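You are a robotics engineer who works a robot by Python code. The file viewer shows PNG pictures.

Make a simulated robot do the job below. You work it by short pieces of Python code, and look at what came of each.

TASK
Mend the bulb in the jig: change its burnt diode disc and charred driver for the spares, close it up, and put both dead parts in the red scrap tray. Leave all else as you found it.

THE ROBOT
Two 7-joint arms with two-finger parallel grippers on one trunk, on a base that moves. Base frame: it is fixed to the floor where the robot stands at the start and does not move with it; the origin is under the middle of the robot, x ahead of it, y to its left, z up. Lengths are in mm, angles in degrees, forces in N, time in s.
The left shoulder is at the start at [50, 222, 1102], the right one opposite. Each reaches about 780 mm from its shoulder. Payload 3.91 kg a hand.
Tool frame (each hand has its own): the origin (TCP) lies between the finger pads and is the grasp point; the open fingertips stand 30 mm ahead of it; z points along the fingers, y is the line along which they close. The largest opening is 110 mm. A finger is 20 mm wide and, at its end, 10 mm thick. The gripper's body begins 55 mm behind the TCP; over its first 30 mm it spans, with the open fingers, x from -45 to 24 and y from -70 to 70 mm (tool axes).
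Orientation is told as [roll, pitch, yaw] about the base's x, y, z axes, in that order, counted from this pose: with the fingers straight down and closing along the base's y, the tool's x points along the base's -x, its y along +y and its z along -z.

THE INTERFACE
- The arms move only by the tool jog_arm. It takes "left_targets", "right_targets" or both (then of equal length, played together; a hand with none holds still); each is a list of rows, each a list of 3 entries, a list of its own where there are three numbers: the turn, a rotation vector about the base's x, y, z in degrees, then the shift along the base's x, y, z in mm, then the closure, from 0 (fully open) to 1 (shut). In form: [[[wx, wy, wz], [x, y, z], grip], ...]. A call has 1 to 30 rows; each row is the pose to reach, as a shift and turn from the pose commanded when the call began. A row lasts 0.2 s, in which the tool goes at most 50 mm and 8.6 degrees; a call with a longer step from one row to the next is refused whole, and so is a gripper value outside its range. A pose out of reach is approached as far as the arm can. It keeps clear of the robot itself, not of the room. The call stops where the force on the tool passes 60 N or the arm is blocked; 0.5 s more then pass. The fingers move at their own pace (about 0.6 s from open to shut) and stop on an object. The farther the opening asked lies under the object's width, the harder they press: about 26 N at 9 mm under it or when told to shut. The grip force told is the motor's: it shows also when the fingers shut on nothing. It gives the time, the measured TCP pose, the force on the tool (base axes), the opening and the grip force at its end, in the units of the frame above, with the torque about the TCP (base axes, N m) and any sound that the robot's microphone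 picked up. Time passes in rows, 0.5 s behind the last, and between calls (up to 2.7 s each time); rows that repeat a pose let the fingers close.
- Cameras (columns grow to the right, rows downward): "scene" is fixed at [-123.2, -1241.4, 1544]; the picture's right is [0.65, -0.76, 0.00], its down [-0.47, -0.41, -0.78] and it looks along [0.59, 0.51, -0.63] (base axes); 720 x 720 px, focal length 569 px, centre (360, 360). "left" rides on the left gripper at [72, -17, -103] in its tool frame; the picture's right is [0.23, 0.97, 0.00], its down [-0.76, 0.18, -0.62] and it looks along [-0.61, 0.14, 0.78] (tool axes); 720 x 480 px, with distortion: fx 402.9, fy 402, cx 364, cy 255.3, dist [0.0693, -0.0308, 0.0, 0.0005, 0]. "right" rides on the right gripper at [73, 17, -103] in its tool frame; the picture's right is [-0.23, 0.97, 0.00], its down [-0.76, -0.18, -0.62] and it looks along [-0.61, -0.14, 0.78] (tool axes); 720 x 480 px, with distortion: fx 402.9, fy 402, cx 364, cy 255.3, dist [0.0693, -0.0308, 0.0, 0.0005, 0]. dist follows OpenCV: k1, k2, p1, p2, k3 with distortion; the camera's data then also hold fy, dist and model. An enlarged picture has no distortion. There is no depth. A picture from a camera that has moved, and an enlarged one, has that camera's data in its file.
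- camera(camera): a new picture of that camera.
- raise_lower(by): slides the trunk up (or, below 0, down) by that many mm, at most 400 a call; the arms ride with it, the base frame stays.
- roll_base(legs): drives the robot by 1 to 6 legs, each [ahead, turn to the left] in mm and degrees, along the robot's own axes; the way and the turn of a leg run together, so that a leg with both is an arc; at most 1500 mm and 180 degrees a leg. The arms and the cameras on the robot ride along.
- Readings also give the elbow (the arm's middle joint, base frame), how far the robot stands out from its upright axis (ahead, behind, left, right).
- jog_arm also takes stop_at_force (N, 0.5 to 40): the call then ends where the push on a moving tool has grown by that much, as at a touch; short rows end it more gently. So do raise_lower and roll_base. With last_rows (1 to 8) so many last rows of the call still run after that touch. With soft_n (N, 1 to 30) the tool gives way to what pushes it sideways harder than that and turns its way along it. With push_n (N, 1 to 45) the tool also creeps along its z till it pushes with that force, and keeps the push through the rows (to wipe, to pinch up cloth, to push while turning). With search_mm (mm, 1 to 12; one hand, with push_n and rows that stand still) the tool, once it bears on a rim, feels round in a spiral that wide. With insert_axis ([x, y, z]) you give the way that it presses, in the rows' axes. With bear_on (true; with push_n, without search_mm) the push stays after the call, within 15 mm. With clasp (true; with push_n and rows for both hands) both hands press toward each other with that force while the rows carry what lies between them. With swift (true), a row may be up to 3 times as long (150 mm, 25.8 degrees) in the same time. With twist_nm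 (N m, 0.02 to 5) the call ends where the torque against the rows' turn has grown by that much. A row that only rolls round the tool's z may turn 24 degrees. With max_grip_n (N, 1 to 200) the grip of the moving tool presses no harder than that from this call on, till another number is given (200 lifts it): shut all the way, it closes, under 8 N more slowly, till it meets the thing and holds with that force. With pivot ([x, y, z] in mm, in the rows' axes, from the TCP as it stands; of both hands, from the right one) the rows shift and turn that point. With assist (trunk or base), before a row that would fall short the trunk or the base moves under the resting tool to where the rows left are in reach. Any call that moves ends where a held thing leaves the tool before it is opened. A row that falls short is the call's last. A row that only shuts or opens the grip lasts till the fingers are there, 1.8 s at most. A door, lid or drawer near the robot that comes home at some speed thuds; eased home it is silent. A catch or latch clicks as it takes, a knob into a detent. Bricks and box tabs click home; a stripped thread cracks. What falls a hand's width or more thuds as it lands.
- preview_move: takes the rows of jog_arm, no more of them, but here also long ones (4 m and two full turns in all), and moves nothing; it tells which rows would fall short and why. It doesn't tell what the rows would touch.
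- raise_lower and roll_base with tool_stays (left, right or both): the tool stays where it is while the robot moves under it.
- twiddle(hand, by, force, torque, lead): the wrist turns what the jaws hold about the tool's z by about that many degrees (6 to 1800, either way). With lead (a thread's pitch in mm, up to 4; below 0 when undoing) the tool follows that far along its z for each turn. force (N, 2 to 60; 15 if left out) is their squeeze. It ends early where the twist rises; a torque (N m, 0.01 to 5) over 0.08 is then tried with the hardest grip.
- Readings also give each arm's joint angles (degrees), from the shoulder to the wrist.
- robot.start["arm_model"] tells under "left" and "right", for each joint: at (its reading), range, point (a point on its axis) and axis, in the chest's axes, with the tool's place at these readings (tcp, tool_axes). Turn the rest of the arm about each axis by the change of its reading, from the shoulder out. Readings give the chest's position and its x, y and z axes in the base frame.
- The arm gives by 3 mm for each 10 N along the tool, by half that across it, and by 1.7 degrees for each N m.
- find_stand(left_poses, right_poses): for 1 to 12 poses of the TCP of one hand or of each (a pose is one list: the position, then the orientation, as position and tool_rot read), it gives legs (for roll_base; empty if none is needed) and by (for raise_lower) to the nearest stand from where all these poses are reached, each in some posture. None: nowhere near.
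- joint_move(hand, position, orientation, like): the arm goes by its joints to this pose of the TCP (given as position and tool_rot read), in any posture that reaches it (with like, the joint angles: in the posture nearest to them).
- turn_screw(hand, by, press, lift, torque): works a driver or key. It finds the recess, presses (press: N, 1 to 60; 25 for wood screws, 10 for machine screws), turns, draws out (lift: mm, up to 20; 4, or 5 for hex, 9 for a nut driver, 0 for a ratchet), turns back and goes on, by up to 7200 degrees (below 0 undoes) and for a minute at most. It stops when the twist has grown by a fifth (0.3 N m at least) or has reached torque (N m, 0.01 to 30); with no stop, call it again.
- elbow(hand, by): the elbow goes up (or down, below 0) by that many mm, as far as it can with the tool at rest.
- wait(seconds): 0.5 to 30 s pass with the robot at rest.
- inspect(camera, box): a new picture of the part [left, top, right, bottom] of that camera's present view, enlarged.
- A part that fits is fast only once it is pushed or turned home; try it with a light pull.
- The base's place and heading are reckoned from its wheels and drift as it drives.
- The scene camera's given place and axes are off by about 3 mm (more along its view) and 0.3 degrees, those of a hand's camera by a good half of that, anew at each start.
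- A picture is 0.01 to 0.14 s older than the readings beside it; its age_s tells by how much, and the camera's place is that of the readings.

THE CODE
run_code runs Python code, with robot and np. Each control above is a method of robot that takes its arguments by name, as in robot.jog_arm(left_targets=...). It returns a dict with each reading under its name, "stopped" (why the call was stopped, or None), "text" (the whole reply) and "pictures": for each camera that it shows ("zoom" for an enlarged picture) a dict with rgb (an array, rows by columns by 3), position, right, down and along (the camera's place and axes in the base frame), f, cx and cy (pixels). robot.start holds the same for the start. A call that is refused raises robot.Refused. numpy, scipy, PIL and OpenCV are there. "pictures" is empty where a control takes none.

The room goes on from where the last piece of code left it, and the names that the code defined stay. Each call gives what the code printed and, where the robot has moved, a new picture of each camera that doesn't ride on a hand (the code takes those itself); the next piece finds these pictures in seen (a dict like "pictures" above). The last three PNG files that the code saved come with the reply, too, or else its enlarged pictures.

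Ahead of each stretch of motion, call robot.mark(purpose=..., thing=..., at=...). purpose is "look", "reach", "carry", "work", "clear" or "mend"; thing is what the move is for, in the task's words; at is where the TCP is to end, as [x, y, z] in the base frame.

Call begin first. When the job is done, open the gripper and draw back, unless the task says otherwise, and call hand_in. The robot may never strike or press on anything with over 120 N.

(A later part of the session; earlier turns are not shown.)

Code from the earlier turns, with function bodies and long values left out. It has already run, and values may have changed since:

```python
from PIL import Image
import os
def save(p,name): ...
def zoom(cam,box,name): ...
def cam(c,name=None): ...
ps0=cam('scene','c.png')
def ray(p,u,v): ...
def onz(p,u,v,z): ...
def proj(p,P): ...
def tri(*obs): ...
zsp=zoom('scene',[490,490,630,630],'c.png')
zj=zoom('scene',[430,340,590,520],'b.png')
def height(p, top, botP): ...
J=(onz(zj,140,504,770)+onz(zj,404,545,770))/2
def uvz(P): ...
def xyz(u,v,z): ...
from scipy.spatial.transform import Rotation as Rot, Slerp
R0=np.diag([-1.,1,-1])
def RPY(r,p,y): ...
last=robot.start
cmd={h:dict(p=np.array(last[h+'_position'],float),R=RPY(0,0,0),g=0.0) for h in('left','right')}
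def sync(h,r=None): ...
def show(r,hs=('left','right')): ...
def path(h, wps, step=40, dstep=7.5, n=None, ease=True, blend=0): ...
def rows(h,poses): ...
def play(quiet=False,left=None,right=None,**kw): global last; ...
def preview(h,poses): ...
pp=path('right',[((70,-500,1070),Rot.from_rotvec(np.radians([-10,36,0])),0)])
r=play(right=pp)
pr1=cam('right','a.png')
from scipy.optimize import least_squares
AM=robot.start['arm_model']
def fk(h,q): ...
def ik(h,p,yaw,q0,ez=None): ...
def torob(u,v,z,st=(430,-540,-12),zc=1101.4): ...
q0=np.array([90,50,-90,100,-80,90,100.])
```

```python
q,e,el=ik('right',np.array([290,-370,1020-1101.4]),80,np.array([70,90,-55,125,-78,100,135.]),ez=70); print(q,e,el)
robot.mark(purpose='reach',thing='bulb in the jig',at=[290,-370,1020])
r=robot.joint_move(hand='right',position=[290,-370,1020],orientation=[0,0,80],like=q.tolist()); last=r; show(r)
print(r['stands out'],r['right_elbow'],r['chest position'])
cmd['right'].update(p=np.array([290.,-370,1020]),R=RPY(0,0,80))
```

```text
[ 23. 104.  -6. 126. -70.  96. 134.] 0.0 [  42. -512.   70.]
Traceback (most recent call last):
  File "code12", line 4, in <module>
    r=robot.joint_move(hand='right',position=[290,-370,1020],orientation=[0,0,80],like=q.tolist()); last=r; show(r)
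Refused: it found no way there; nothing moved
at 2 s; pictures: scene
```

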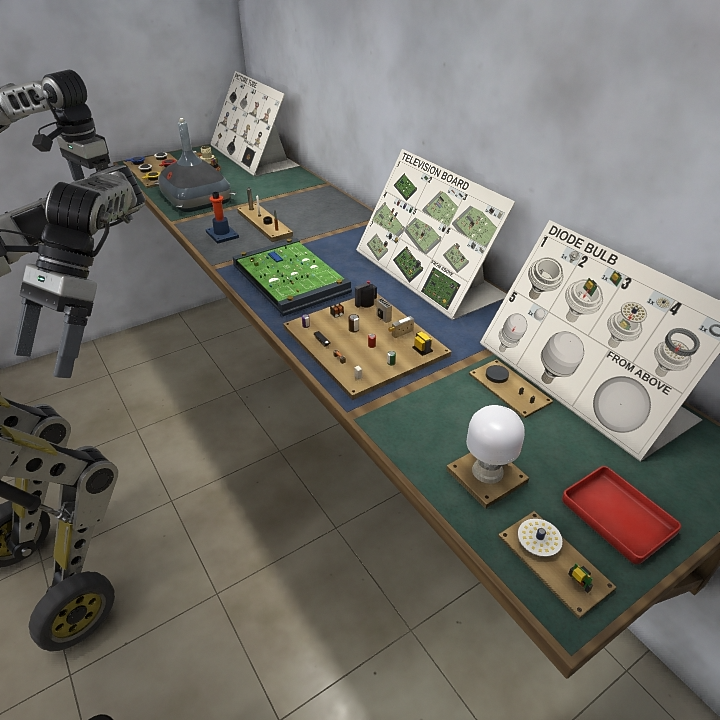

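```python
qa=np.array(last['right_joint angles'])
def jline(h,qa,qb):
    T=np.array([fk(h,qa+(qb-qa)*s)[0] for s in np.linspace(0,1,21)])
    a,b=T[0],T[-1]; s=np.clip((T-a)@(b-a)/((b-a)@(b-a)),0,1)
    return round(np.linalg.norm(T-(a+s[:,None]*(b-a)),axis=1).max()), round(min(a[2],b[2])-T[:,2].min())
for P in [(290,-370,1020),(330,-370,960),(380,-330,980),(300,-330,900),(420,-400,1000)]:
    for yaw in (80,130,180):
        for ez in (-60,30):
            q,e,el=ik('right',np.array(P)-[0,0,1101.4],yaw,np.array([80,60,-75,115,-78,100,210.-yaw]),ez=ez)
            print(P,yaw,ez,q,e,jline('right',qa,q))
for P,yaw in [((290,-370,1020),80),((400,-130,870),100),((400,-130,870),0),((400,-130,870),-70)]:
    print(P,yaw); preview('right',[(np.array(P,float),RPY(0,0,yaw),0)])
```

```text
(290, -370, 1020) 80 -60 [ 170.   91. -145.  126.  -76.  111.  138.] 0.4 (377, 0)
(290, -370, 1020) 80 30 [ 30.  95.  -8. 126. -73. 105. 136.] 0.0 (295, 0)
(290, -370, 1020) 130 -60 [ 170.   91. -145.  126.  -76.  111.   88.] 0.4 (377, 0)
(290, -370, 1020) 130 30 [ 30.  95.  -8. 126. -73. 105.  86.] 0.0 (295, 0)
(290, -370, 1020) 180 -60 [ 170.   91. -145.  126.  -76.  111.   38.] 0.4 (377, 0)
(290, -370, 1020) 180 30 [ 30.  95.  -8. 126. -73. 105.  36.] 0.0 (295, 0)
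(330, -370, 960) 80 -60 [ 26.  76.  -9. 122. -92. 112. 136.] 0.0 (308, 0)
(330, -370, 960) 80 30 [ 154.   84. -147.  122.  -82.   93.  135.] 0.0 (425, 0)
(330, -370, 960) 130 -60 [ 26.  76.  -9. 122. -92. 112.  86.] 0.0 (308, 0)
(330, -370, 960) 130 30 [ 154.   84. -147.  122.  -82.   93.   85.] 0.0 (425, 0)
(330, -370, 960) 180 -60 [ 26.  76.  -9. 122. -92. 112.  36.] 0.0 (308, 0)
(330, -370, 960) 180 30 [ 154.   84. -147.  122.  -82.   93.   35.] 0.0 (425, 0)
(380, -330, 980) 80 -60 [ 60.  66. -40. 114. -92. 115. 142.] 0.0 (332, 0)
(380, -330, 980) 80 30 [108.  73. -97. 114. -81.  97. 141.] 0.0 (400, 0)
(380, -330, 980) 130 -60 [ 60.  66. -40. 114. -92. 115.  92.] 0.0 (332, 0)
(380, -330, 980) 130 30 [108.  73. -97. 114. -81.  97.  91.] 0.0 (400, 0)
(380, -330, 980) 180 -60 [ 60.  66. -40. 114. -92. 115.  42.] 0.0 (332, 0)
(380, -330, 980) 180 30 [108.  73. -97. 114. -81.  97.  41.] 0.0 (400, 0)
(300, -330, 900) 80 -60 [ 11.  78.  -8. 133. -97. 100. 144.] 0.0 (319, 0)
(300, -330, 900) 80 30 [ 143.   86. -147.  133.  -90.   85.  145.] 0.1 (415, 0)
(300, -330, 900) 130 -60 [ 11.  78.  -8. 133. -97. 100.  94.] 0.0 (319, 0)
(300, -330, 900) 130 30 [ 143.   86. -147.  133.  -90.   85.   95.] 0.1 (415, 0)
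(300, -330, 900) 180 -60 [ 11.  78.  -8. 133. -97. 100.  44.] 0.0 (319, 0)
(300, -330, 900) 180 30 [ 143.   86. -147.  133.  -90.   85.   45.] 0.1 (415, 0)
(420, -400, 1000) 80 -60 [ 70.  68. -46.  96. -95. 115. 125.] 0.1 (369, 0)
(420, -400, 1000) 80 30 [107.  72. -94.  96. -84. 101. 125.] 0.0 (433, 0)
(420, -400, 1000) 130 -60 [ 70.  68. -46.  96. -95. 115.  75.] 0.1 (369, 0)
(420, -400, 1000) 130 30 [107.  72. -94.  96. -84. 101.  75.] 0.0 (433, 0)
(420, -400, 1000) 180 -60 [ 70.  68. -46.  96. -95. 115.  25.] 0.1 (369, 0)
(420, -400, 1000) 180 30 [107.  72. -94.  96. -84. 101.  25.] 0.0 (433, 0)
(290, -370, 1020) 80
every row is in reach
(400, -130, 870) 100
right hand would fall short: row 1 (row 1: the arm would meet the robot's body; short by 312.0 mm and 62.0 degrees; the last pose is in reach with the trunk moved by 50.0 mm; with assist the robot looks for a place from which the rows are in reach)
(400, -130, 870) 0
right hand would fall short: row 1 (row 1: the arm would meet the robot's body; short by 270.0 mm and 19.0 degrees; the last pose is in reach with the trunk moved by 50.0 mm; with assist the robot looks for a place from which the rows are in reach)
(400, -130, 870) -70
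right hand would fall short: row 1 (row 1: the arm would meet the robot's body; short by 251.0 mm and 37.0 degrees; the last pose is in reach with the trunk moved by 50.0 mm; with assist the robot looks for a place from which the rows are in reach)
at 2 s; pictures: scene
```

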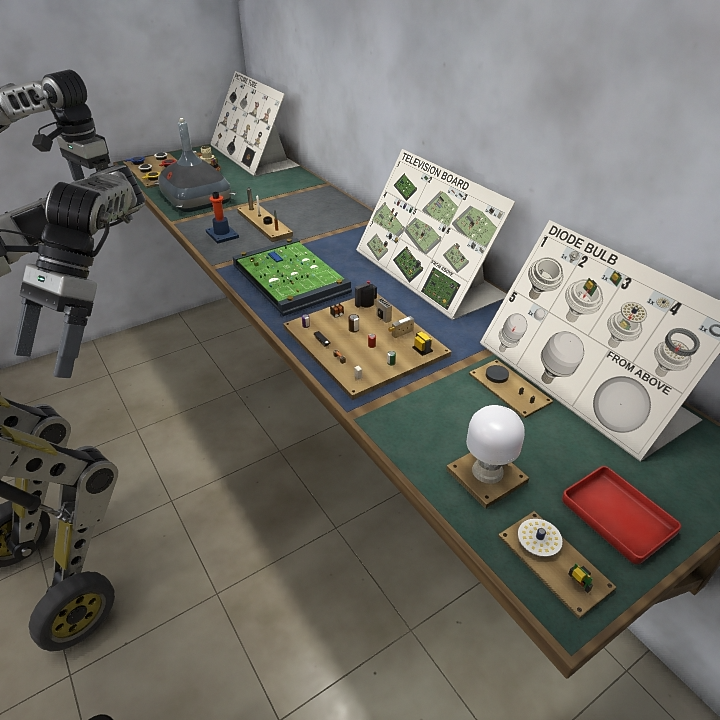

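```python
st=(400,-425,26)
q0=np.array([120,20,90,110,70,80,0.])
for nm,P in dict(ready=(640,-900,1020),domeup=(767,-805,980),jig=(767,-805,850),domeplace=(870,-690,795),ring=(890,-835,790),drv=(742,-1035,810),drvup=(742,-1035,930),tray=(889,-984,800)).items():
    for ez in (0,100):
        print(nm,torob(*P,st=st).round(0),ez,*ik('right',torob(*P,st=st),90-st[2],q0,ez=ez))
def sim(legs,p=np.array([1.6,0.6]),a=15.7):
    out=[]; p=p.copy()
    for d,t in legs:
        for i in range(50):
            a+=t/100; p=p+d/50*np.array([np.cos(np.radians(a)),np.sin(np.radians(a))]); a+=t/100; out.append([*p,a])
    return np.array(out)
s=least_squares(lambda x: sim([[110,-x[0]],[x[1],0],[70,x[0]+st[2]-15.7]])[-1,:2]-st[:2],[65,450]).x
legs=[[110,-round(s[0],1)],[round(s[1]),0],[70,round(s[0]+st[2]-15.7,1)]]; T=sim(legs)
print(legs,T[-1],'stool foot clearance',np.linalg.norm(T[:,:2]-[82,-612],axis=1).min())
```

```text
ready [   7. -532.  -81.] 0 [ 88.  42.  68. 119.  79. 111. -47.] 0.0 [ 257. -437.    0.]
ready [   7. -532.  -81.] 100 [113.  34.  66. 119.  68.  90. -41.] 0.0 [ 265. -403.  100.]
domeup [ 163. -502. -121.] 0 [ 89.   9.  75. 124.  82. 103. -17.] 0.0 [ 341. -286.    0.]
domeup [ 163. -502. -121.] 100 [109.   5.  84. 124.  72.  82. -13.] 0.0 [ 327. -267.  100.]
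jig [ 163. -502. -251.] 0 [ 91.   8. 104. 124.  97.  78. -17.] 0.0 [ 342. -284.    0.]
jig [ 163. -502. -251.] 100 [112.  15. 112. 124.  86.  56. -18.] 0.0 [ 315. -317.  100.]
domeplace [ 306. -444. -306.] 0 [ 92. -11. 115. 113.  98.  67.  13.] 0.0 [ 346. -183.    0.]
domeplace [ 306. -444. -306.] 100 [112.   3. 134. 113.  81.  41.  13.] 0.0 [ 329. -255.  100.]
ring [ 261. -583. -311.] 0 [ 92.  18. 114.  92.  89.  65.   7.] 0.0 [ 328. -330.    0.]
ring [ 261. -583. -311.] 100 [118.  33. 132.  92.  54.  37.  18.] 0.0 [ 269. -398.  100.]
drv [  40. -698. -291.] 0 [ 93.  56. 110.  76.  83.  69. -14.] 0.0 [ 200. -480.    0.]
drv [  40. -698. -291.] 100 [156.  64.  96.  76.  28.  42.   7.] 0.0 [  97. -499.  100.]
drvup [  40. -698. -171.] 0 [ 90.  52.  86.  79.  91.  94. -16.] 0.0 [ 216. -470.    0.]
drvup [  40. -698. -171.] 100 [125.  51.  86.  79.  63.  72. -11.] 0.0 [ 190. -466.  100.]
tray [ 194. -717. -301.] 0 [ 93.  48. 117.  60.  73.  66.  13.] 0.0 [ 238. -454.   -0.]
tray [ 194. -717. -301.] 100 [138.  66. 134.  60.   0.  47.  42.] 0.1 [ 132. -501.   69.]
[[110, np.float64(-72.8)], [443, 0], [70, np.float64(83.1)]] [ 400.03 -424.84   26.  ] stool foot clearance 327.6097550067412
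at 2 s; pictures: none, as the robot has not moved
```

```python
st=(392,-405,20)
s=least_squares(lambda x: sim([[130,-x[0]],[x[1],0],[30,x[0]+st[2]-15.7]])[-1,:2]-st[:2],[65,450]).x
legs=[[130,-round(float(s[0]),1)],[round(float(s[1])),0],[30,round(float(s[0]+st[2]-15.7),1)]]; T=sim(legs)
print(legs,T[-1],'stool foot clearance',np.linalg.norm(T[:,:2]-[82,-612],axis=1).min())
robot.mark(purpose='reach',thing='bulb in the jig',at=xyz(629,-851,1070).round().tolist())
r=robot.roll_base(legs=legs); last=r; show(r)
print(r['robot x, y, heading'],r['chest position'],r['chest axes'],uvz(r['chest position']))
sync('left');sync('right')
pr2=cam('right','a.png')
```

```text
[[130, -70.7], [435, 0], [30, 75.0]] [ 392.53 -405.12   20.  ] stool foot clearance 356.28837824354434
t 10.6 stopped: None
  left [672.7, -479.9, 1077.8] [0.0, 0.0, 6.2] F [0.7, 1.0, 0.5] M [0.05, -0.01, 0.02] w 109.8 gf 0.1 q [106.9, 4.0, -79.2, 80.7, -74.8, 104.0, -99.8]
  right [393.1, -966.7, 1069.4] [-11.4, 35.8, 2.5] F [-0.1, -0.3, -0.3] M [0.0, 0.02, 0.03] w 109.9 gf 0.1 q [94.5, 1.9, 66.3, 125.3, 51.5, 75.0, 49.1]
[270.7, -473.9, 6.3] [270.2, -475.6, 1101.6] [[0.9941, 0.1084, 0.0002], [-0.1084, 0.9941, 0.0001], [-0.0002, -0.0001, 1.0]] [ 389.49 -384.06 1101.6 ]
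at 11 s; pictures: scene, a.png
```

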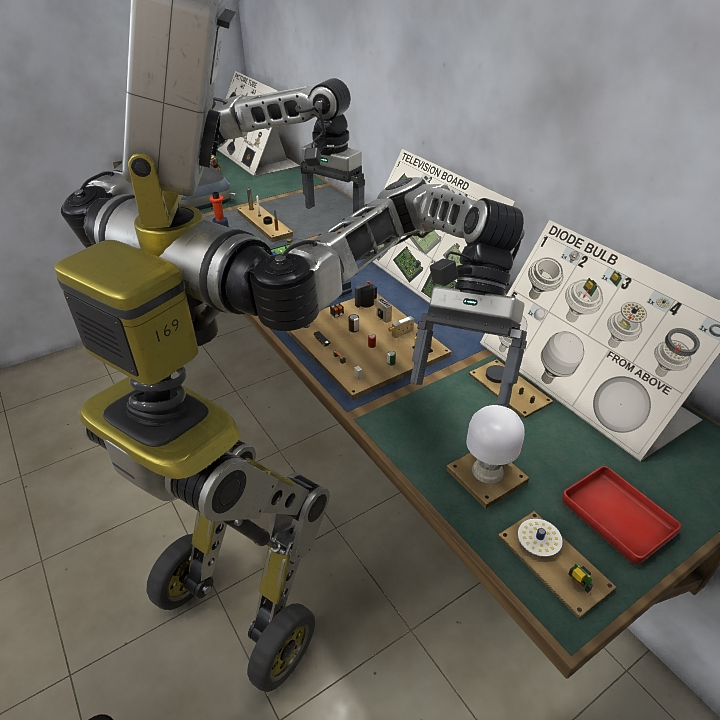

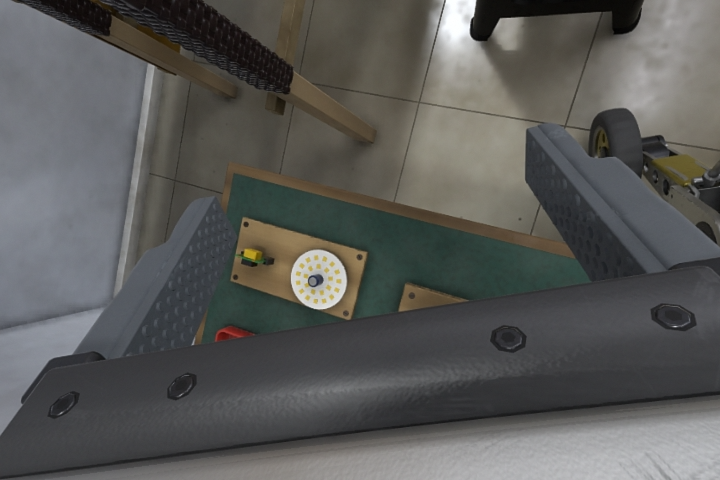

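```python
A_sp=zoom('right',[220,205,400,325],'a.png')
A_dr=zoom('right',[215,230,305,290],'b.png')
A_j=zoom('right',[340,250,460,330],'c.png')
for uv in [(77,231),(229,131),(615,491),(460,615)]: print('spare screw predicted',proj(A_sp,onz(zsp,*uv,766)))
print(proj(A_j,onz(zj,267,628,770)))
print({k:(v if k!='rgb' else v.shape) for k,v in A_sp.items()})
```

```text
spare screw predicted [540.43 224.24]
spare screw predicted [486.75 448.73]
spare screw predicted [ 51.56 303.91]
spare screw predicted [91.8  95.34]
[408.81 302.58]
{'position': array([ 388.8, -930.6, 1192. ]), 'right': array([ 0.03,  0.96, -0.29]), 'down': array([ 1.  , -0.01,  0.08]), 'along': array([ 0.07, -0.29, -0.95]), 'f': 1618.6, 'cx': 574.5, 'cy': 202.1, 'age_s': 0.028, 'rgb': (482, 720, 3)}
at 11 s; pictures: a.png, b.png, c.png
```

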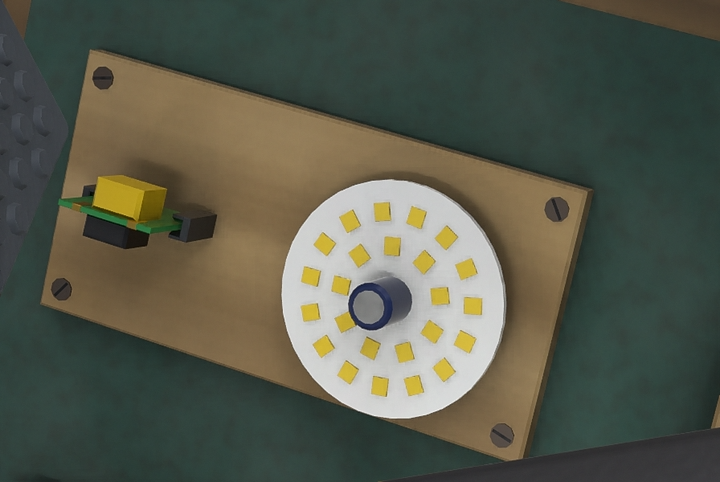

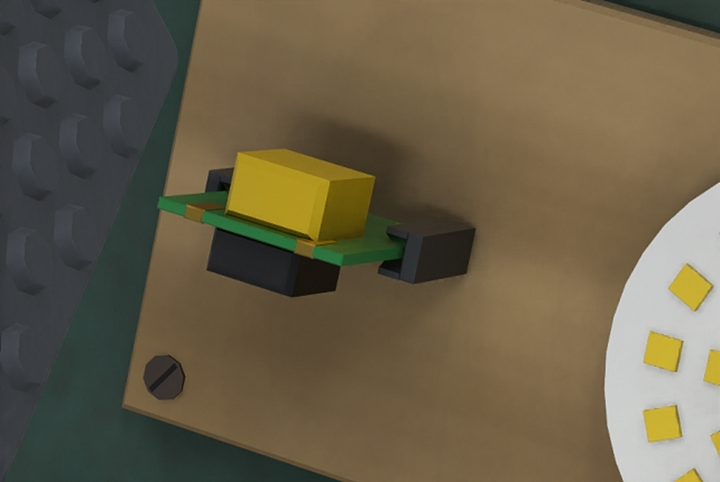

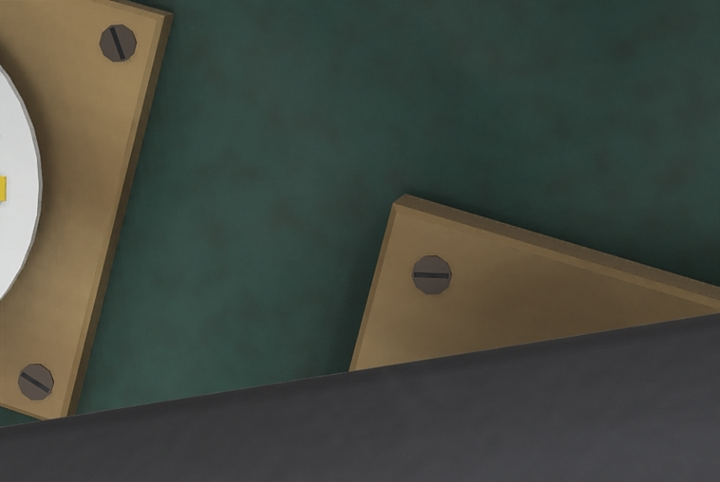

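```python
S_sp=[(77,231),(229,131),(615,491),(460,615)]; H_sp=[(556.5,209),(502,435.5),(61.5,289),(102.7,78)]
d=[onz(A_sp,*b,766)-onz(zsp,*a,766) for a,b in zip(S_sp,H_sp)]+[onz(A_j,432.5,274.5,770)-onz(zj,267,628,770)]
print(np.array(d))
J1=J+d[-1]; print(J1)
def Y(a): return RPY(0,0,a)
tgt=np.array([J1[0],J1[1],965])
pp=path('right',[(tgt,Y(74),0)])
pv=preview('right',pp)
if 'every row' in pv['text']:
    robot.mark(purpose='reach',thing='dome of the bulb',at=tgt.round().tolist())
    r=play(right=pp); print(r['right_elbow'],r['chest position'])
    B=cam('right','a.png')
```

```text
[[-4.17  4.82  0.  ]
 [-3.93  4.73  0.  ]
 [-4.6   3.8   0.  ]
 [-5.05  4.04  0.  ]
 [-5.11  4.38  0.  ]]
[ 513.61 -979.12  770.  ]
every row is in reach
t 13.5 stopped: None
  right [513.6, -978.5, 965.0] [0.1, -0.1, 74.0] F [-0.5, 0.2, 1.0] M [-0.01, 0.05, 0.02] w 109.9 gf 0.0 q [117.5, 6.9, 93.4, 117.6, 67.9, 72.2, -7.9]
  > right joints allow a turn about the tool's z of: [180.0, -220.0]
[607.8, -720.5, 1235.1] [270.4, -475.4, 1101.7]
at 14 s; pictures: scene, a.png
```

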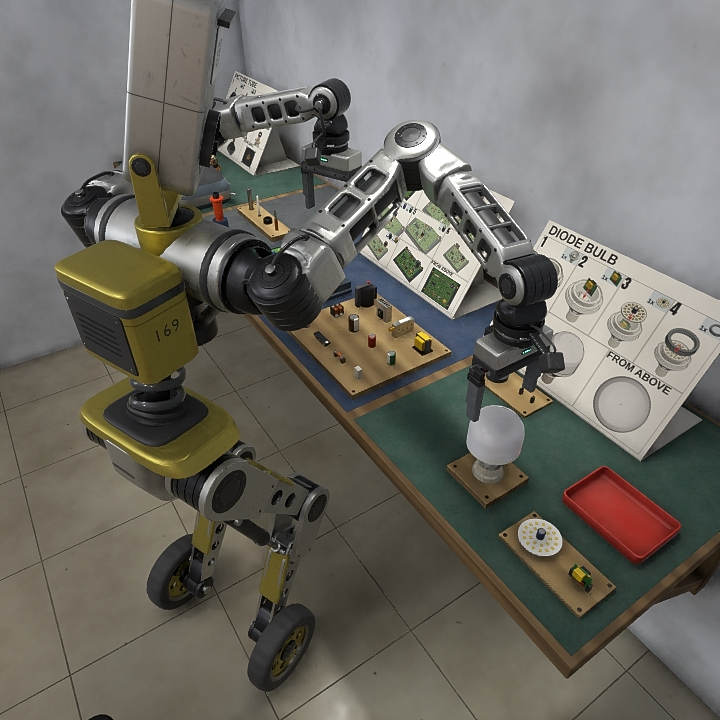

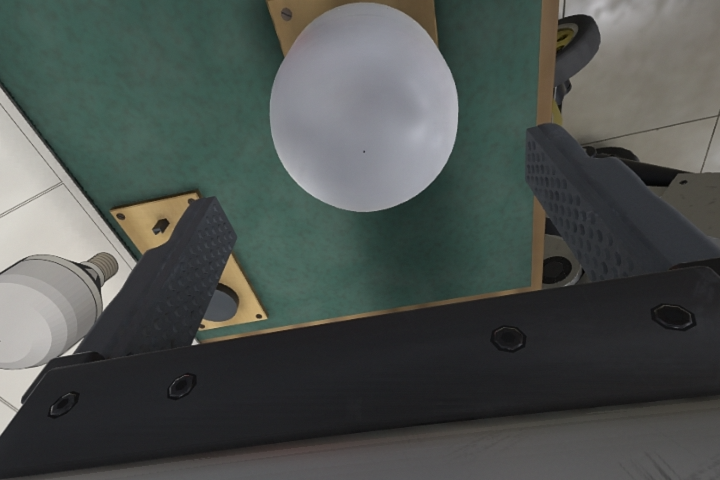

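```python
B_d=zoom('right',[210,0,540,220],'a.png')
print(onz(B,364,151.5,904), onz(B,286.5,14.5,770), onz(zj,404,545,770))
zd=zoom('scene',[445,392,545,492],'b.png')
from PIL import ImageDraw
def circ(c,r,z,n=90):
    a=np.linspace(0,2*np.pi,n); return np.stack([c[0]+r*np.cos(a),c[1]+r*np.sin(a),np.full(n,z)],1)
def overlay(p,curves,name,gain=1,dots=False):
    im=Image.fromarray(np.clip(p['rgb'].astype(float)*gain,0,255).astype(np.uint8)); dr=ImageDraw.Draw(im)
    cols=['red','lime','cyan','yellow','magenta','orange']
    for i,c in enumerate(curves):
        q=np.atleast_2d(proj(p,c))
        if len(q)==1:
            x,y=q[0]; dr.line([(x-6,y),(x+6,y)],fill=cols[i%6]); dr.line([(x,y-6),(x,y+6)],fill=cols[i%6])
        elif dots: dr.point([tuple(x) for x in q],fill=cols[i%6])
        else: dr.line([tuple(x) for x in q],fill=cols[i%6])
    im.save(name)
overlay(zd,[circ(J,45,z) for z in (835,842,875)],'c.png',dots=True)
```

```text
[ 512.03 -978.53  904.  ] [  539.6  -1029.11   770.  ] [  546.3  -1033.22   770.  ]
at 14 s; pictures: a.png, b.png, c.png
```

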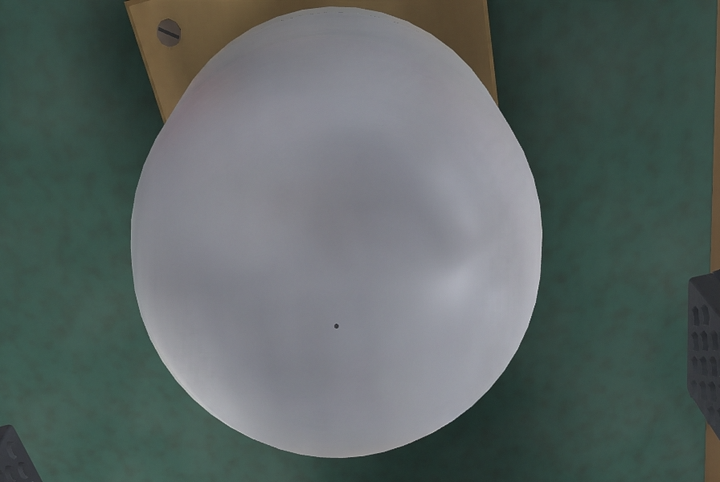

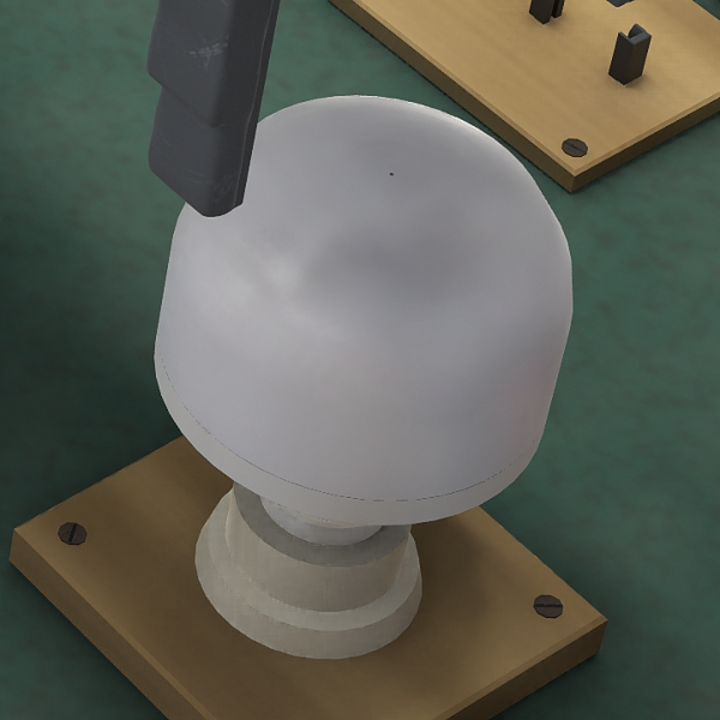

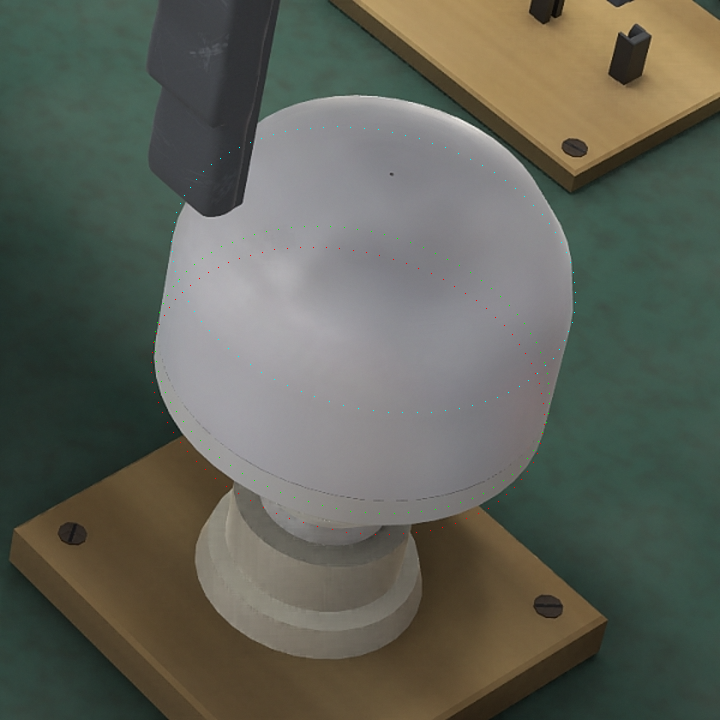

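```python
def fitcirc(obs,x0,fix={}):
    # obs: list of (pic,[(u,v)..]); x=(cx,cy,z,r)
    free=[i for i in range(4) if i not in fix]
    def full(y):
        x=np.array(x0,float); x[free]=y
        for k,v in fix.items(): x[k]=v
        return x
    def f(y):
        x=full(y); return [np.linalg.norm(onz(p,u,v,x[2])[:2]-x[:2])-x[3] for p,pts in obs for u,v in pts]
    s=least_squares(f,np.array(x0,float)[free]); return full(s.x), float(np.abs(s.fun).max())
print(fitcirc([(zd,[(162,362),(300,487),(380,500),(460,495),(530,455)])],[*J[:2],845,44],{0:J[0],1:J[1]}))
def toolpts(pts,r=None):
    r=r or last; return np.array(r['right_position'])+np.atleast_2d(pts)@(RPY(*r['right_tool_rot']).as_matrix()@R0).T
f1=zoom('right',[150,180,270,260],'a.png'); f2=zoom('right',[490,110,610,190],'b.png')
w=last['right_width']/2
overlay(f1,[toolpts([(10,-w,0),(10,-w,30),(-10,-w,30),(-10,-w,0)])],'a.png',1.6)
overlay(f2,[toolpts([(10,w,0),(10,w,30),(-10,w,30),(-10,w,0)])],'b.png',1.6)
Rt=RPY(*last['right_tool_rot']).as_matrix()@R0
print(Rt.T@(B['position']-last['right_position']))
```

```text
(array([ 518.72, -983.5 ,  846.99,   45.89]), 0.769016500850924)
[  72.61   18.22 -103.8 ]
at 14 s; pictures: a.png, b.png
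```

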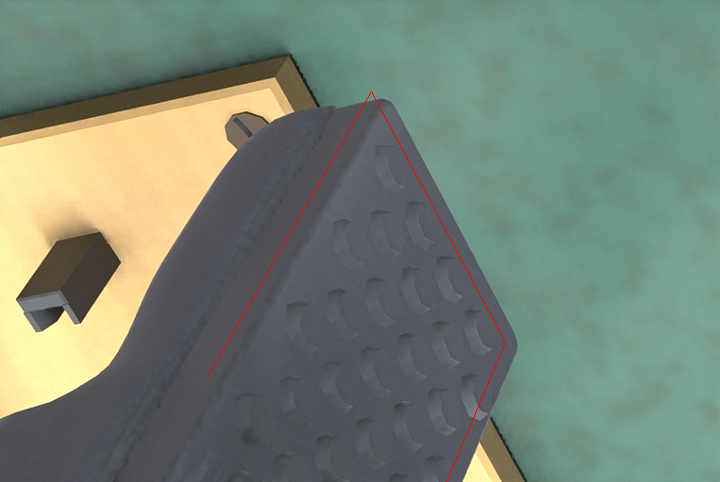

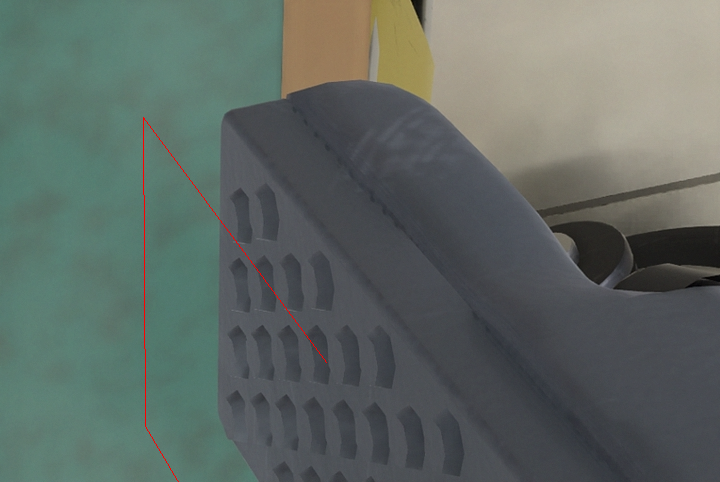

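```python
H='right'
def G(w): return float(np.clip(1-w/110,0,1))
def hold(g,n=1): return [(cmd[H]['p'].copy(),cmd[H]['R'],g)]*n
JC=np.array([513.9,-979.3])
robot.mark(purpose='reach',thing='dome of the bulb',at=[*JC,883])
pp=path(H,[((*JC,883),None,0)],step=28)
pp+=[pp[-1],(pp[-1][0],pp[-1][1],G(76))]
r=play(right=pp)
zoom('scene',[440,380,560,500],'a.png')
```

```text
t 15.3 stopped: None
  right [513.8, -980.0, 882.2] [0.1, 0.0, 73.9] F [1.5, -0.2, 0.2] M [0.01, -0.04, -0.02] w 87.4 gf 25.6 q [110.9, 12.1, 105.8, 118.2, 79.9, 63.1, -12.6]
  > right joints allow a turn about the tool's z of: [180.0, -230.0]
at 15 s; pictures: scene, a.png
```

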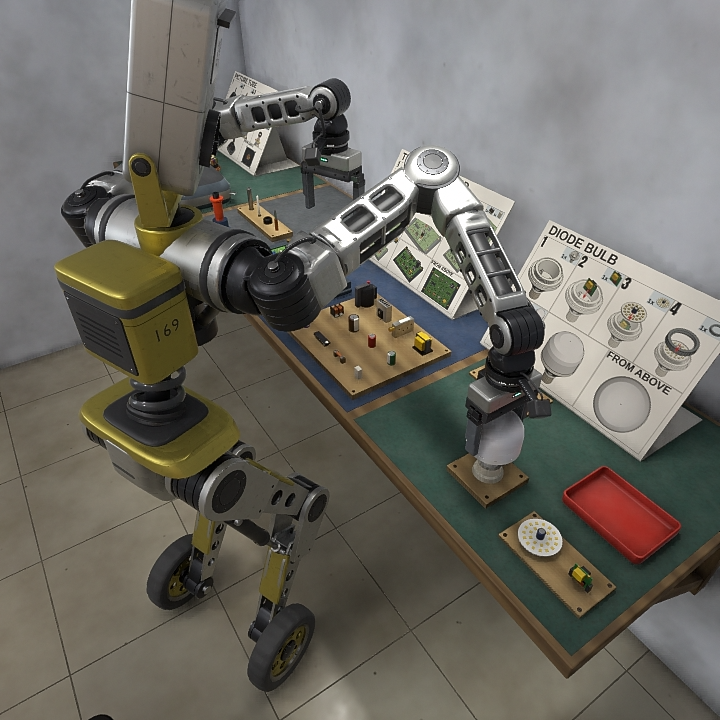

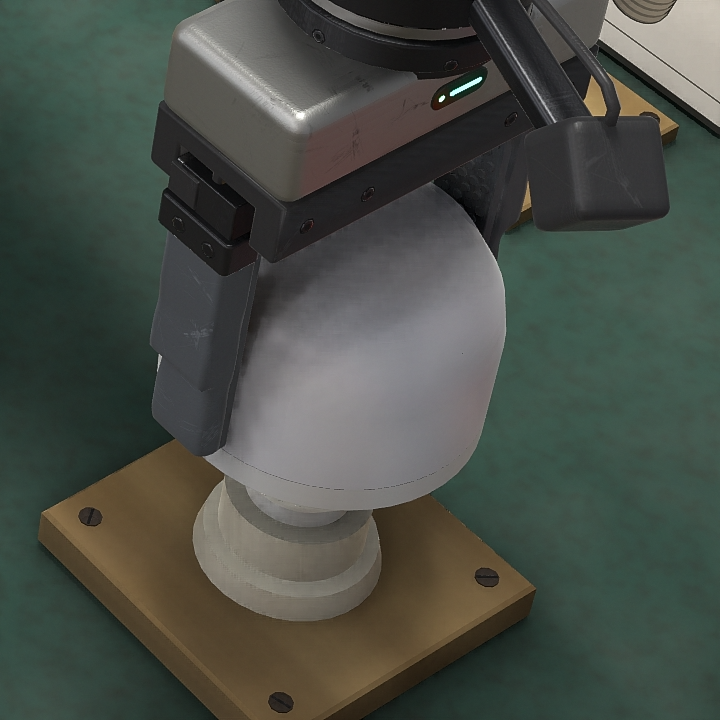

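```python
dome_grip=cam('right'); dome_grip_r=last
robot.mark(purpose='work',thing='dome of the bulb',at=[*JC,905])
pp=path(H,[((*JC,905),None,None)],step=3,ease=False)
r=play(right=pp,stop_at_force=32)
zoom('scene',[440,380,560,500],'a.png'); c=cam('right','b.png')
```

```text
t 17.2 stopped: None
  right [514.7, -979.3, 903.4] [0.1, -0.1, 73.9] F [0.2, 0.2, -2.0] M [0.0, -0.02, 0.01] w 87.4 gf 26.6 q [112.6, 10.7, 102.4, 118.3, 76.8, 65.5, -11.3]
  > right joints allow a turn about the tool's z of: [180.0, -230.0]
at 17 s; pictures: scene, a.png, b.png
```

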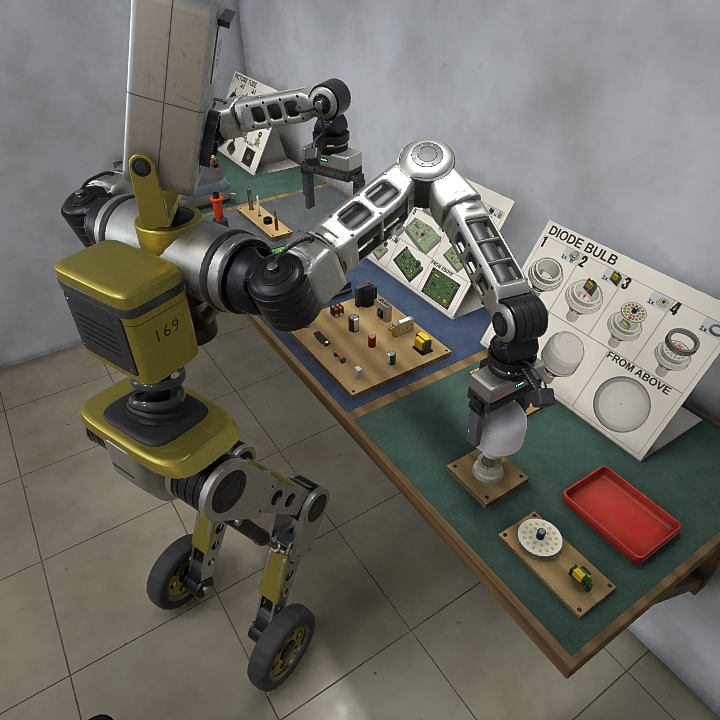

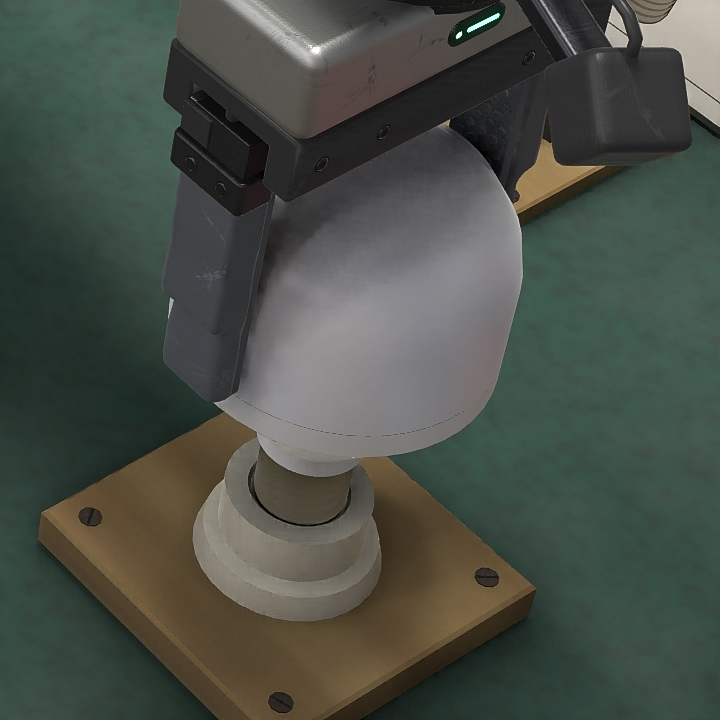

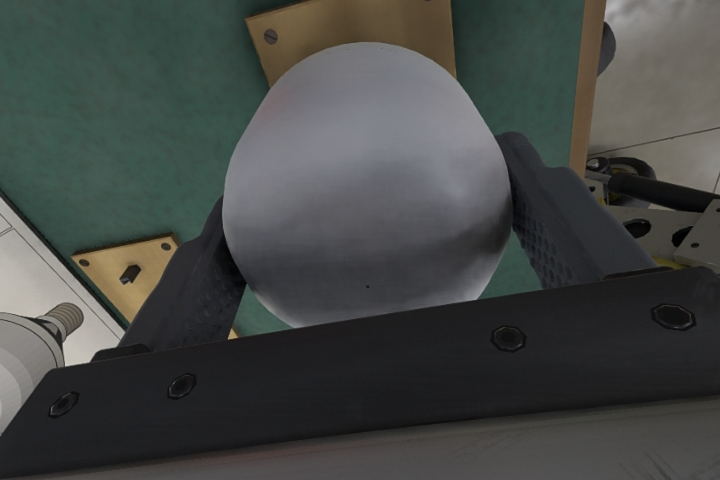

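```python
print(last['text'])
z=zoom('scene',[460,440,520,500],'a.png'); overlay(z,[],'a.png',1.5)
z=zoom('scene',[522,250,572,302],'b.png')
z=zoom('right',[0,280,150,380],'c.png')
```

```text
time: 17.2
left_position: [672.9, -479.7, 1077.7]
left_tool_rot: [0.0, 0.0, 6.2]
left_ft_force: [-0.2, -0.5, 0.9]
left_moment: [0.01, -0.02, -0.03]
left_width: 109.8
left_grasp_force: 0.1
left_joint angles: [106.9, 4.0, -79.2, 80.7, -74.8, 104.0, -99.8]
left_elbow: [580.2, -219.6, 1194.3]
right_position: [514.7, -979.3, 903.4]
right_tool_rot: [0.1, -0.1, 73.9]
right_ft_force: [0.2, 0.2, -2.0]
right_moment: [0.0, -0.02, 0.01]
right_width: 87.4
right_grasp_force: 26.6
right_joint angles: [112.6, 10.7, 102.4, 118.3, 76.8, 65.5, -11.3]
right_elbow: [619.3, -738.1, 1209.7]
right joints allow a turn about the tool's z of: [180.0, -230.0]
trunk travel left (down, up): [-344.0, 138.0]
robot x, y, heading: [270.8, -473.9, 6.3]
stands out: [446.0, 293.0, 293.0, 614.0]
chest position: [270.4, -475.5, 1101.7]
chest axes: [[0.9941, 0.1086, 0.0], [-0.1086, 0.9941, 0.0], [0.0, 0.0, 1.0]]
at 17 s; pictures: a.png, b.png, c.png
```

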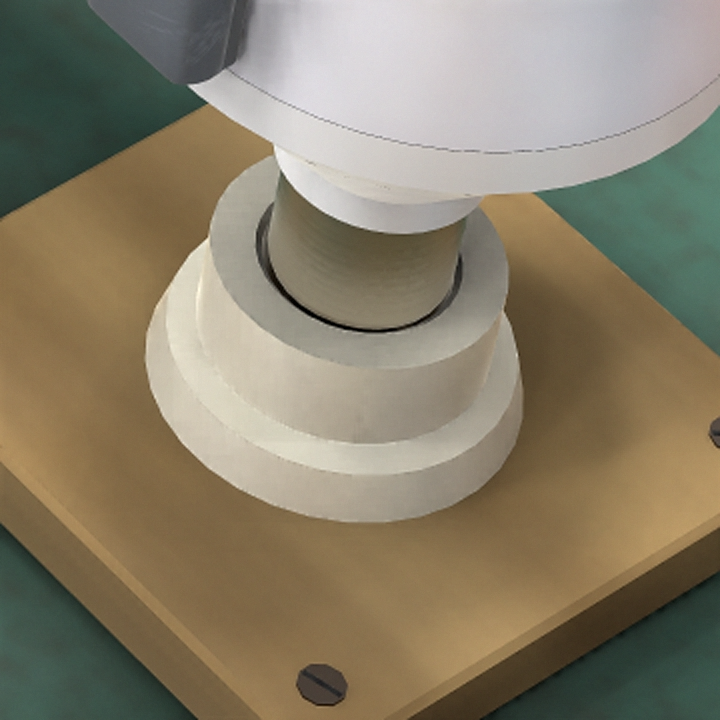

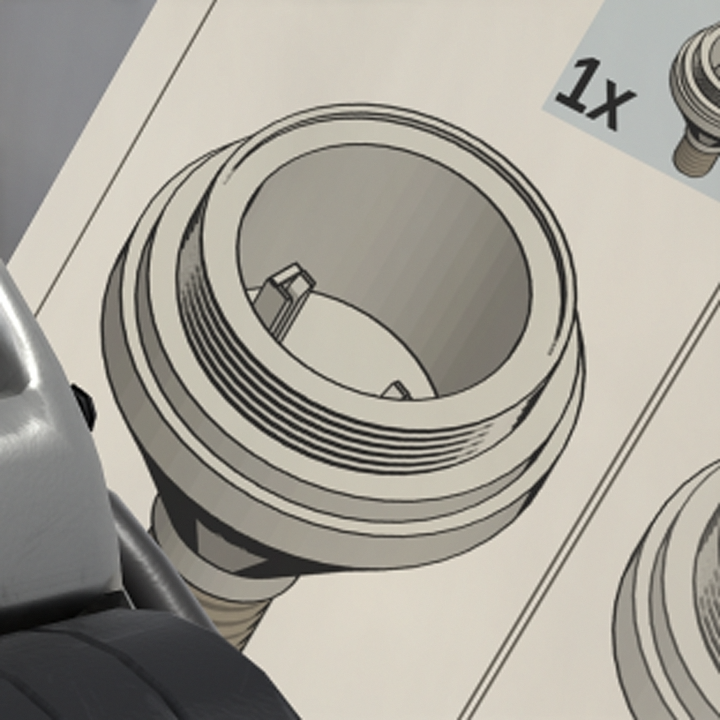

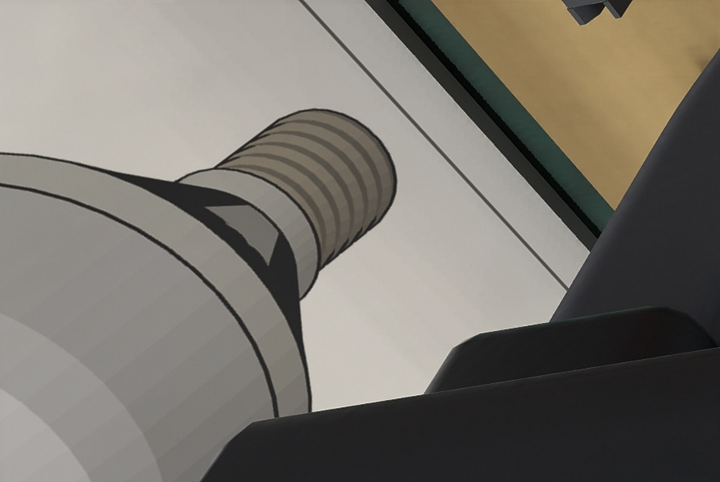

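```python
robot.mark(purpose='mend',thing='bulb in the jig',at=[*JC,882])
pp=path(H,[((*JC,881.5),None,None)],step=3.5,ease=False)
r=play(right=pp,stop_at_force=10)
zoom('scene',[440,380,560,500],'a.png')
zoom('scene',[60,330,360,630],'b.png')
```

```text
t 18.9 stopped: None
  right [515.6, -979.4, 883.4] [0.1, -0.1, 73.9] F [0.1, 1.6, 2.5] M [0.07, 0.04, -0.03] w 87.4 gf 25.6 q [110.7, 12.2, 105.8, 117.9, 79.9, 63.3, -12.4]
  > right joints allow a turn about the tool's z of: [180.0, -230.0]
at 19 s; pictures: scene, a.png, b.png
```

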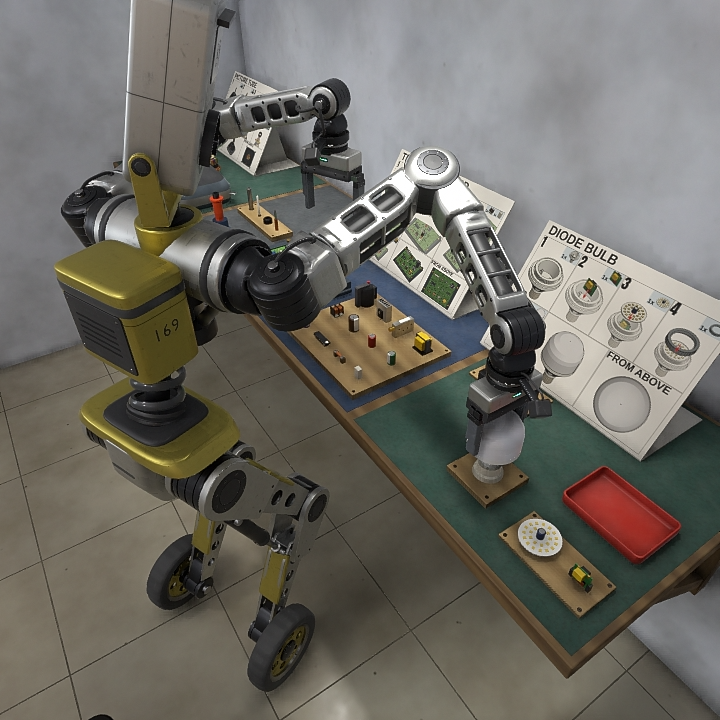

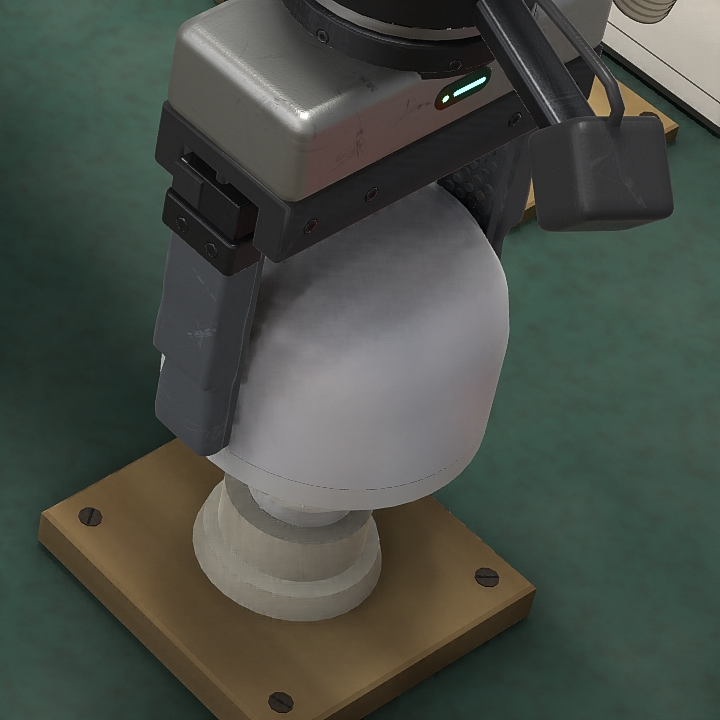

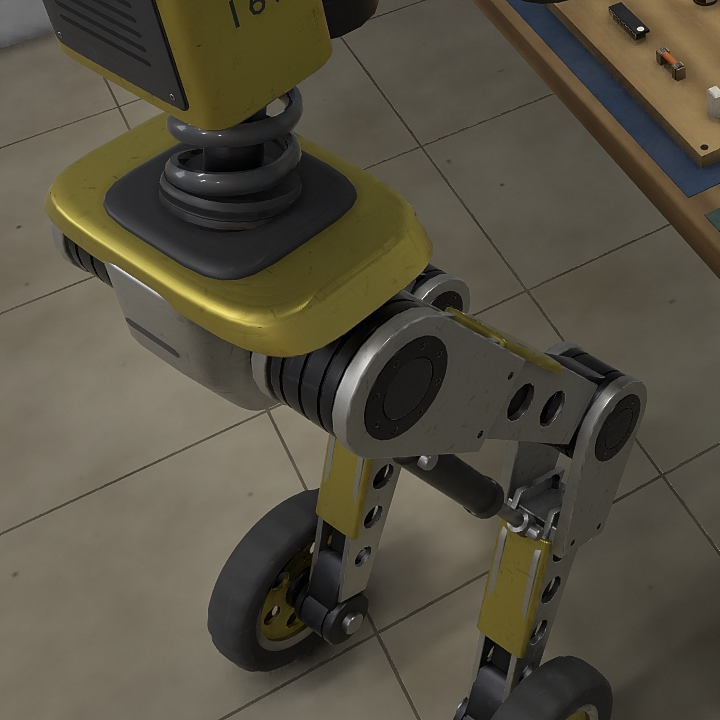

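```python
DR=np.array([-4.5,4.2,0])   # scene frame -> odometry frame
for uv in [(284,323),(353,394),(451,352),(372,291)]: print('parts board',uvz(onz(ps0,*uv,768)+DR))
zb_=zoom('scene',[60,330,360,630],'b.png'); os.remove('b.png')
ch=np.array(last['chest position']); CA=np.array(last['chest axes'])
def rob(P): return CA@(np.array(P)-[ch[0],ch[1],0])
for z in (750,800,850): print('hip plate',z,[rob(onz(zb_,*uv,z)).round() for uv in [(430,255),(290,355),(48,200),(230,190)]])
for z in (450,500,550): print('knee',rob(onz(zb_,617,425,z)).round(),'hip',rob(onz(zb_,407,388,z+180)).round())
JU=uvz([*JC,0]); print(JU,uvz(ch))
def ikR(h,p,Rt,q0,ez=None):
    rg=np.array(AM[h]['range'])
    def f(q):
        t,R,pts=fk(h,q)
        e=[*(t-p),*(200*Rot.from_matrix(R@Rt.T).as_rotvec()),*(0.002*(q-q0))]
        if ez is not None: e.append(0.05*(pts[3][2]-ez))
        return e
    s=least_squares(f,np.clip(q0,rg[:,0]+1,rg[:,1]-1),bounds=(rg[:,0],rg[:,1]))
    return s.x.round(0), round(float(np.linalg.norm(s.fun[:6])),1), fk(h,s.x)[2][3].round(0)
def sideR(phi,pitch=0):
    a=np.radians(phi);b=np.radians(pitch)
    z=np.array([np.cos(a)*np.cos(b),np.sin(a)*np.cos(b),-np.sin(b)]); x=np.array([np.cos(a)*np.sin(b),np.sin(a)*np.sin(b),np.cos(b)])
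    return np.stack([x,np.cross(z,x),z],1)
c0=uvz(ch)
for h_,d_ in [(-13,100),(-20,110),(-26,130),(-32,150)]:
    st=(c0[0]+d_*np.cos(np.radians(h_)),c0[1]+d_*np.sin(np.radians(h_)),h_); print('stand',np.round(st))
    for phi in (-60,-80,-100):
        Rt=sideR(phi-h_,8); p=torob(JU[0],JU[1],834,st)-20*Rt[:,2]
        best=min([ikR('left',p,Rt,np.array([70,0,-80,60,a,b,c])) for a,b,c in[(0,30,0),(90,30,90),(-90,-30,-90),(90,30,-90),(-90,-30,90)]],key=lambda x:x[1])
        print('  left',phi,*best)
    for nm,P in dict(jig=(JU[0],JU[1],860),jigup=(JU[0],JU[1],950),drv=(737,-1033,810),tray=(875,-960,810),ring=(885,-835,790)).items():
        print('  right',nm,*ik('right',torob(*P,st=st),120-h_,np.array([110,0,120,100,80,60,-30.]),ez=110))
```

```text
parts board [ 674.9  -201.67  768.  ]
parts board [ 675.19 -502.24  768.  ]
parts board [ 931.89 -505.85  768.  ]
parts board [ 929.8  -198.92  768.  ]
hip plate 750 [array([  19., -100.,  750.]), array([-113.,  -86.,  750.]), array([-115.,  206.,  750.]), array([-21.,  91., 750.])]
hip plate 800 [array([ -12., -139.,  800.]), array([-136., -126.,  800.]), array([-138.,  148.,  800.]), array([-50.,  40., 800.])]
hip plate 850 [array([ -43., -178.,  850.]), array([-159., -166.,  850.]), array([-160.,   89.,  850.]), array([-78., -11., 850.])]
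knee [ 143. -174.  450.] hip [-28. -97. 630.]
knee [ 115. -199.  500.] hip [ -52. -131.  680.]
knee [  87. -224.  550.] hip [ -76. -165.  730.]
[ 761.13 -802.38    0.  ] [ 389.5  -383.74 1101.8 ]
stand [ 487. -406.  -13.]
  left -60 [  61.  -23. -116.   75.  -25.  -60.  -72.] 0.0 [ 280.   89. -135.]
  left -80 [  68.  -16. -118.   77.  -38.  -37.  -59.] 0.0 [ 308.  125. -113.]
  left -100 [ 48.  -9. -85.  68. -55.  10. -79.] 0.0 [ 266.  158. -195.]
  right jig [123. -23. 139. 120.  75.  47. -31.] 0.1 [ 292. -118.  140.]
  right jigup [140. -23. 139. 121.  55.  53. -18.] 0.3 [ 241. -118.  204.]
  right drv [119.  31. 147.  77.  25.  41. -14.] 0.0 [ 279. -383.  105.]
  right tray [107.  11. 147.  64.  38.  51.   0.] 0.1 [ 333. -291.   67.]
  right ring [109.  -9. 147.  84.  54.  44.  -1.] 0.1 [ 335. -184.   79.]
stand [ 493. -421.  -20.]
  left -60 [  71.  -19. -123.   84.  -18.  -72.  -64.] 0.0 [ 306.  108. -101.]
  left -80 [  69.   -7. -117.   87.  -35.  -45.  -64.] 0.0 [ 321.  171. -114.]
  left -100 [ 52.   3. -91.  80. -64.  -1. -63.] 0.0 [ 284.  215. -185.]
  right jig [126. -23. 147. 115.  68.  47. -25.] 18.7 [ 284. -116.  152.]
  right jigup [142. -23. 147. 115.  52.  55. -14.] 19.0 [ 235. -116.  209.]
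  right drv [114.  18. 147.  77.  35.  43. -17.] 0.0 [ 314. -322.   97.]
  right tray [104.   1. 147.  60.  40.  54.   3.] 0.2 [ 342. -240.   56.]
  right ring [107. -19. 147.  79.  56.  47.   2.] 0.1 [ 327. -135.   67.]
stand [ 506. -441.  -26.]
  left -60 [  71.  -13. -124.   93.  -18.  -81.  -64.] 0.0 [ 317.  137. -102.]
  left -80 [  68.    1. -117.   97.  -35.  -52.  -68.] 0.0 [ 323.  212. -120.]
  left -100 [  61.   11. -104.   92.  -59.  -17.  -58.] 0.0 [ 308.  259. -146.]
  right jig [125. -23. 147. 110.  69.  55. -28.] 55.2 [ 289. -116.  144.]
  right jigup [140. -23. 147. 111.  55.  63. -19.] 55.7 [ 243. -116.  201.]
  right drv [112.   7. 147.  79.  42.  44. -19.] 0.0 [ 329. -271.   95.]
  right tray [104.  -7. 147.  61.  43.  54.   4.] 0.2 [ 342. -195.   54.]
  right ring [104. -23. 147.  72.  55.  53.   6.] 19.5 [ 324. -116.   53.]
stand [ 517. -463.  -32.]
  left -60 [  71.   -7. -125.  102.  -19.  -90.  -65.] 0.0 [ 323.  167. -107.]
  left -80 [  65.   10. -116.  106.  -36.  -59.  -72.] 0.0 [ 315.  257. -133.]
  left -100 [  63.   20. -107.  102.  -53.  -25.  -64.] 0.0 [ 301.  305. -137.]
  right jig [122. -23. 147. 105.  69.  63. -31.] 93.9 [ 296. -116.  132.]
  right jigup [137. -23. 147. 106.  57.  71. -23.] 94.9 [ 254. -116.  190.]
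  right drv [111.  -3. 147.  81.  47.  45. -20.] 0.0 [ 334. -217.   91.]
  right tray [103. -16. 147.  60.  45.  55.   5.] 0.2 [ 335. -150.   50.]
  right ring [ 98. -23. 147.  53.  48.  65.  15.] 50.7 [ 328. -116.   20.]
at 19 s; pictures: 064_zoom.png
```

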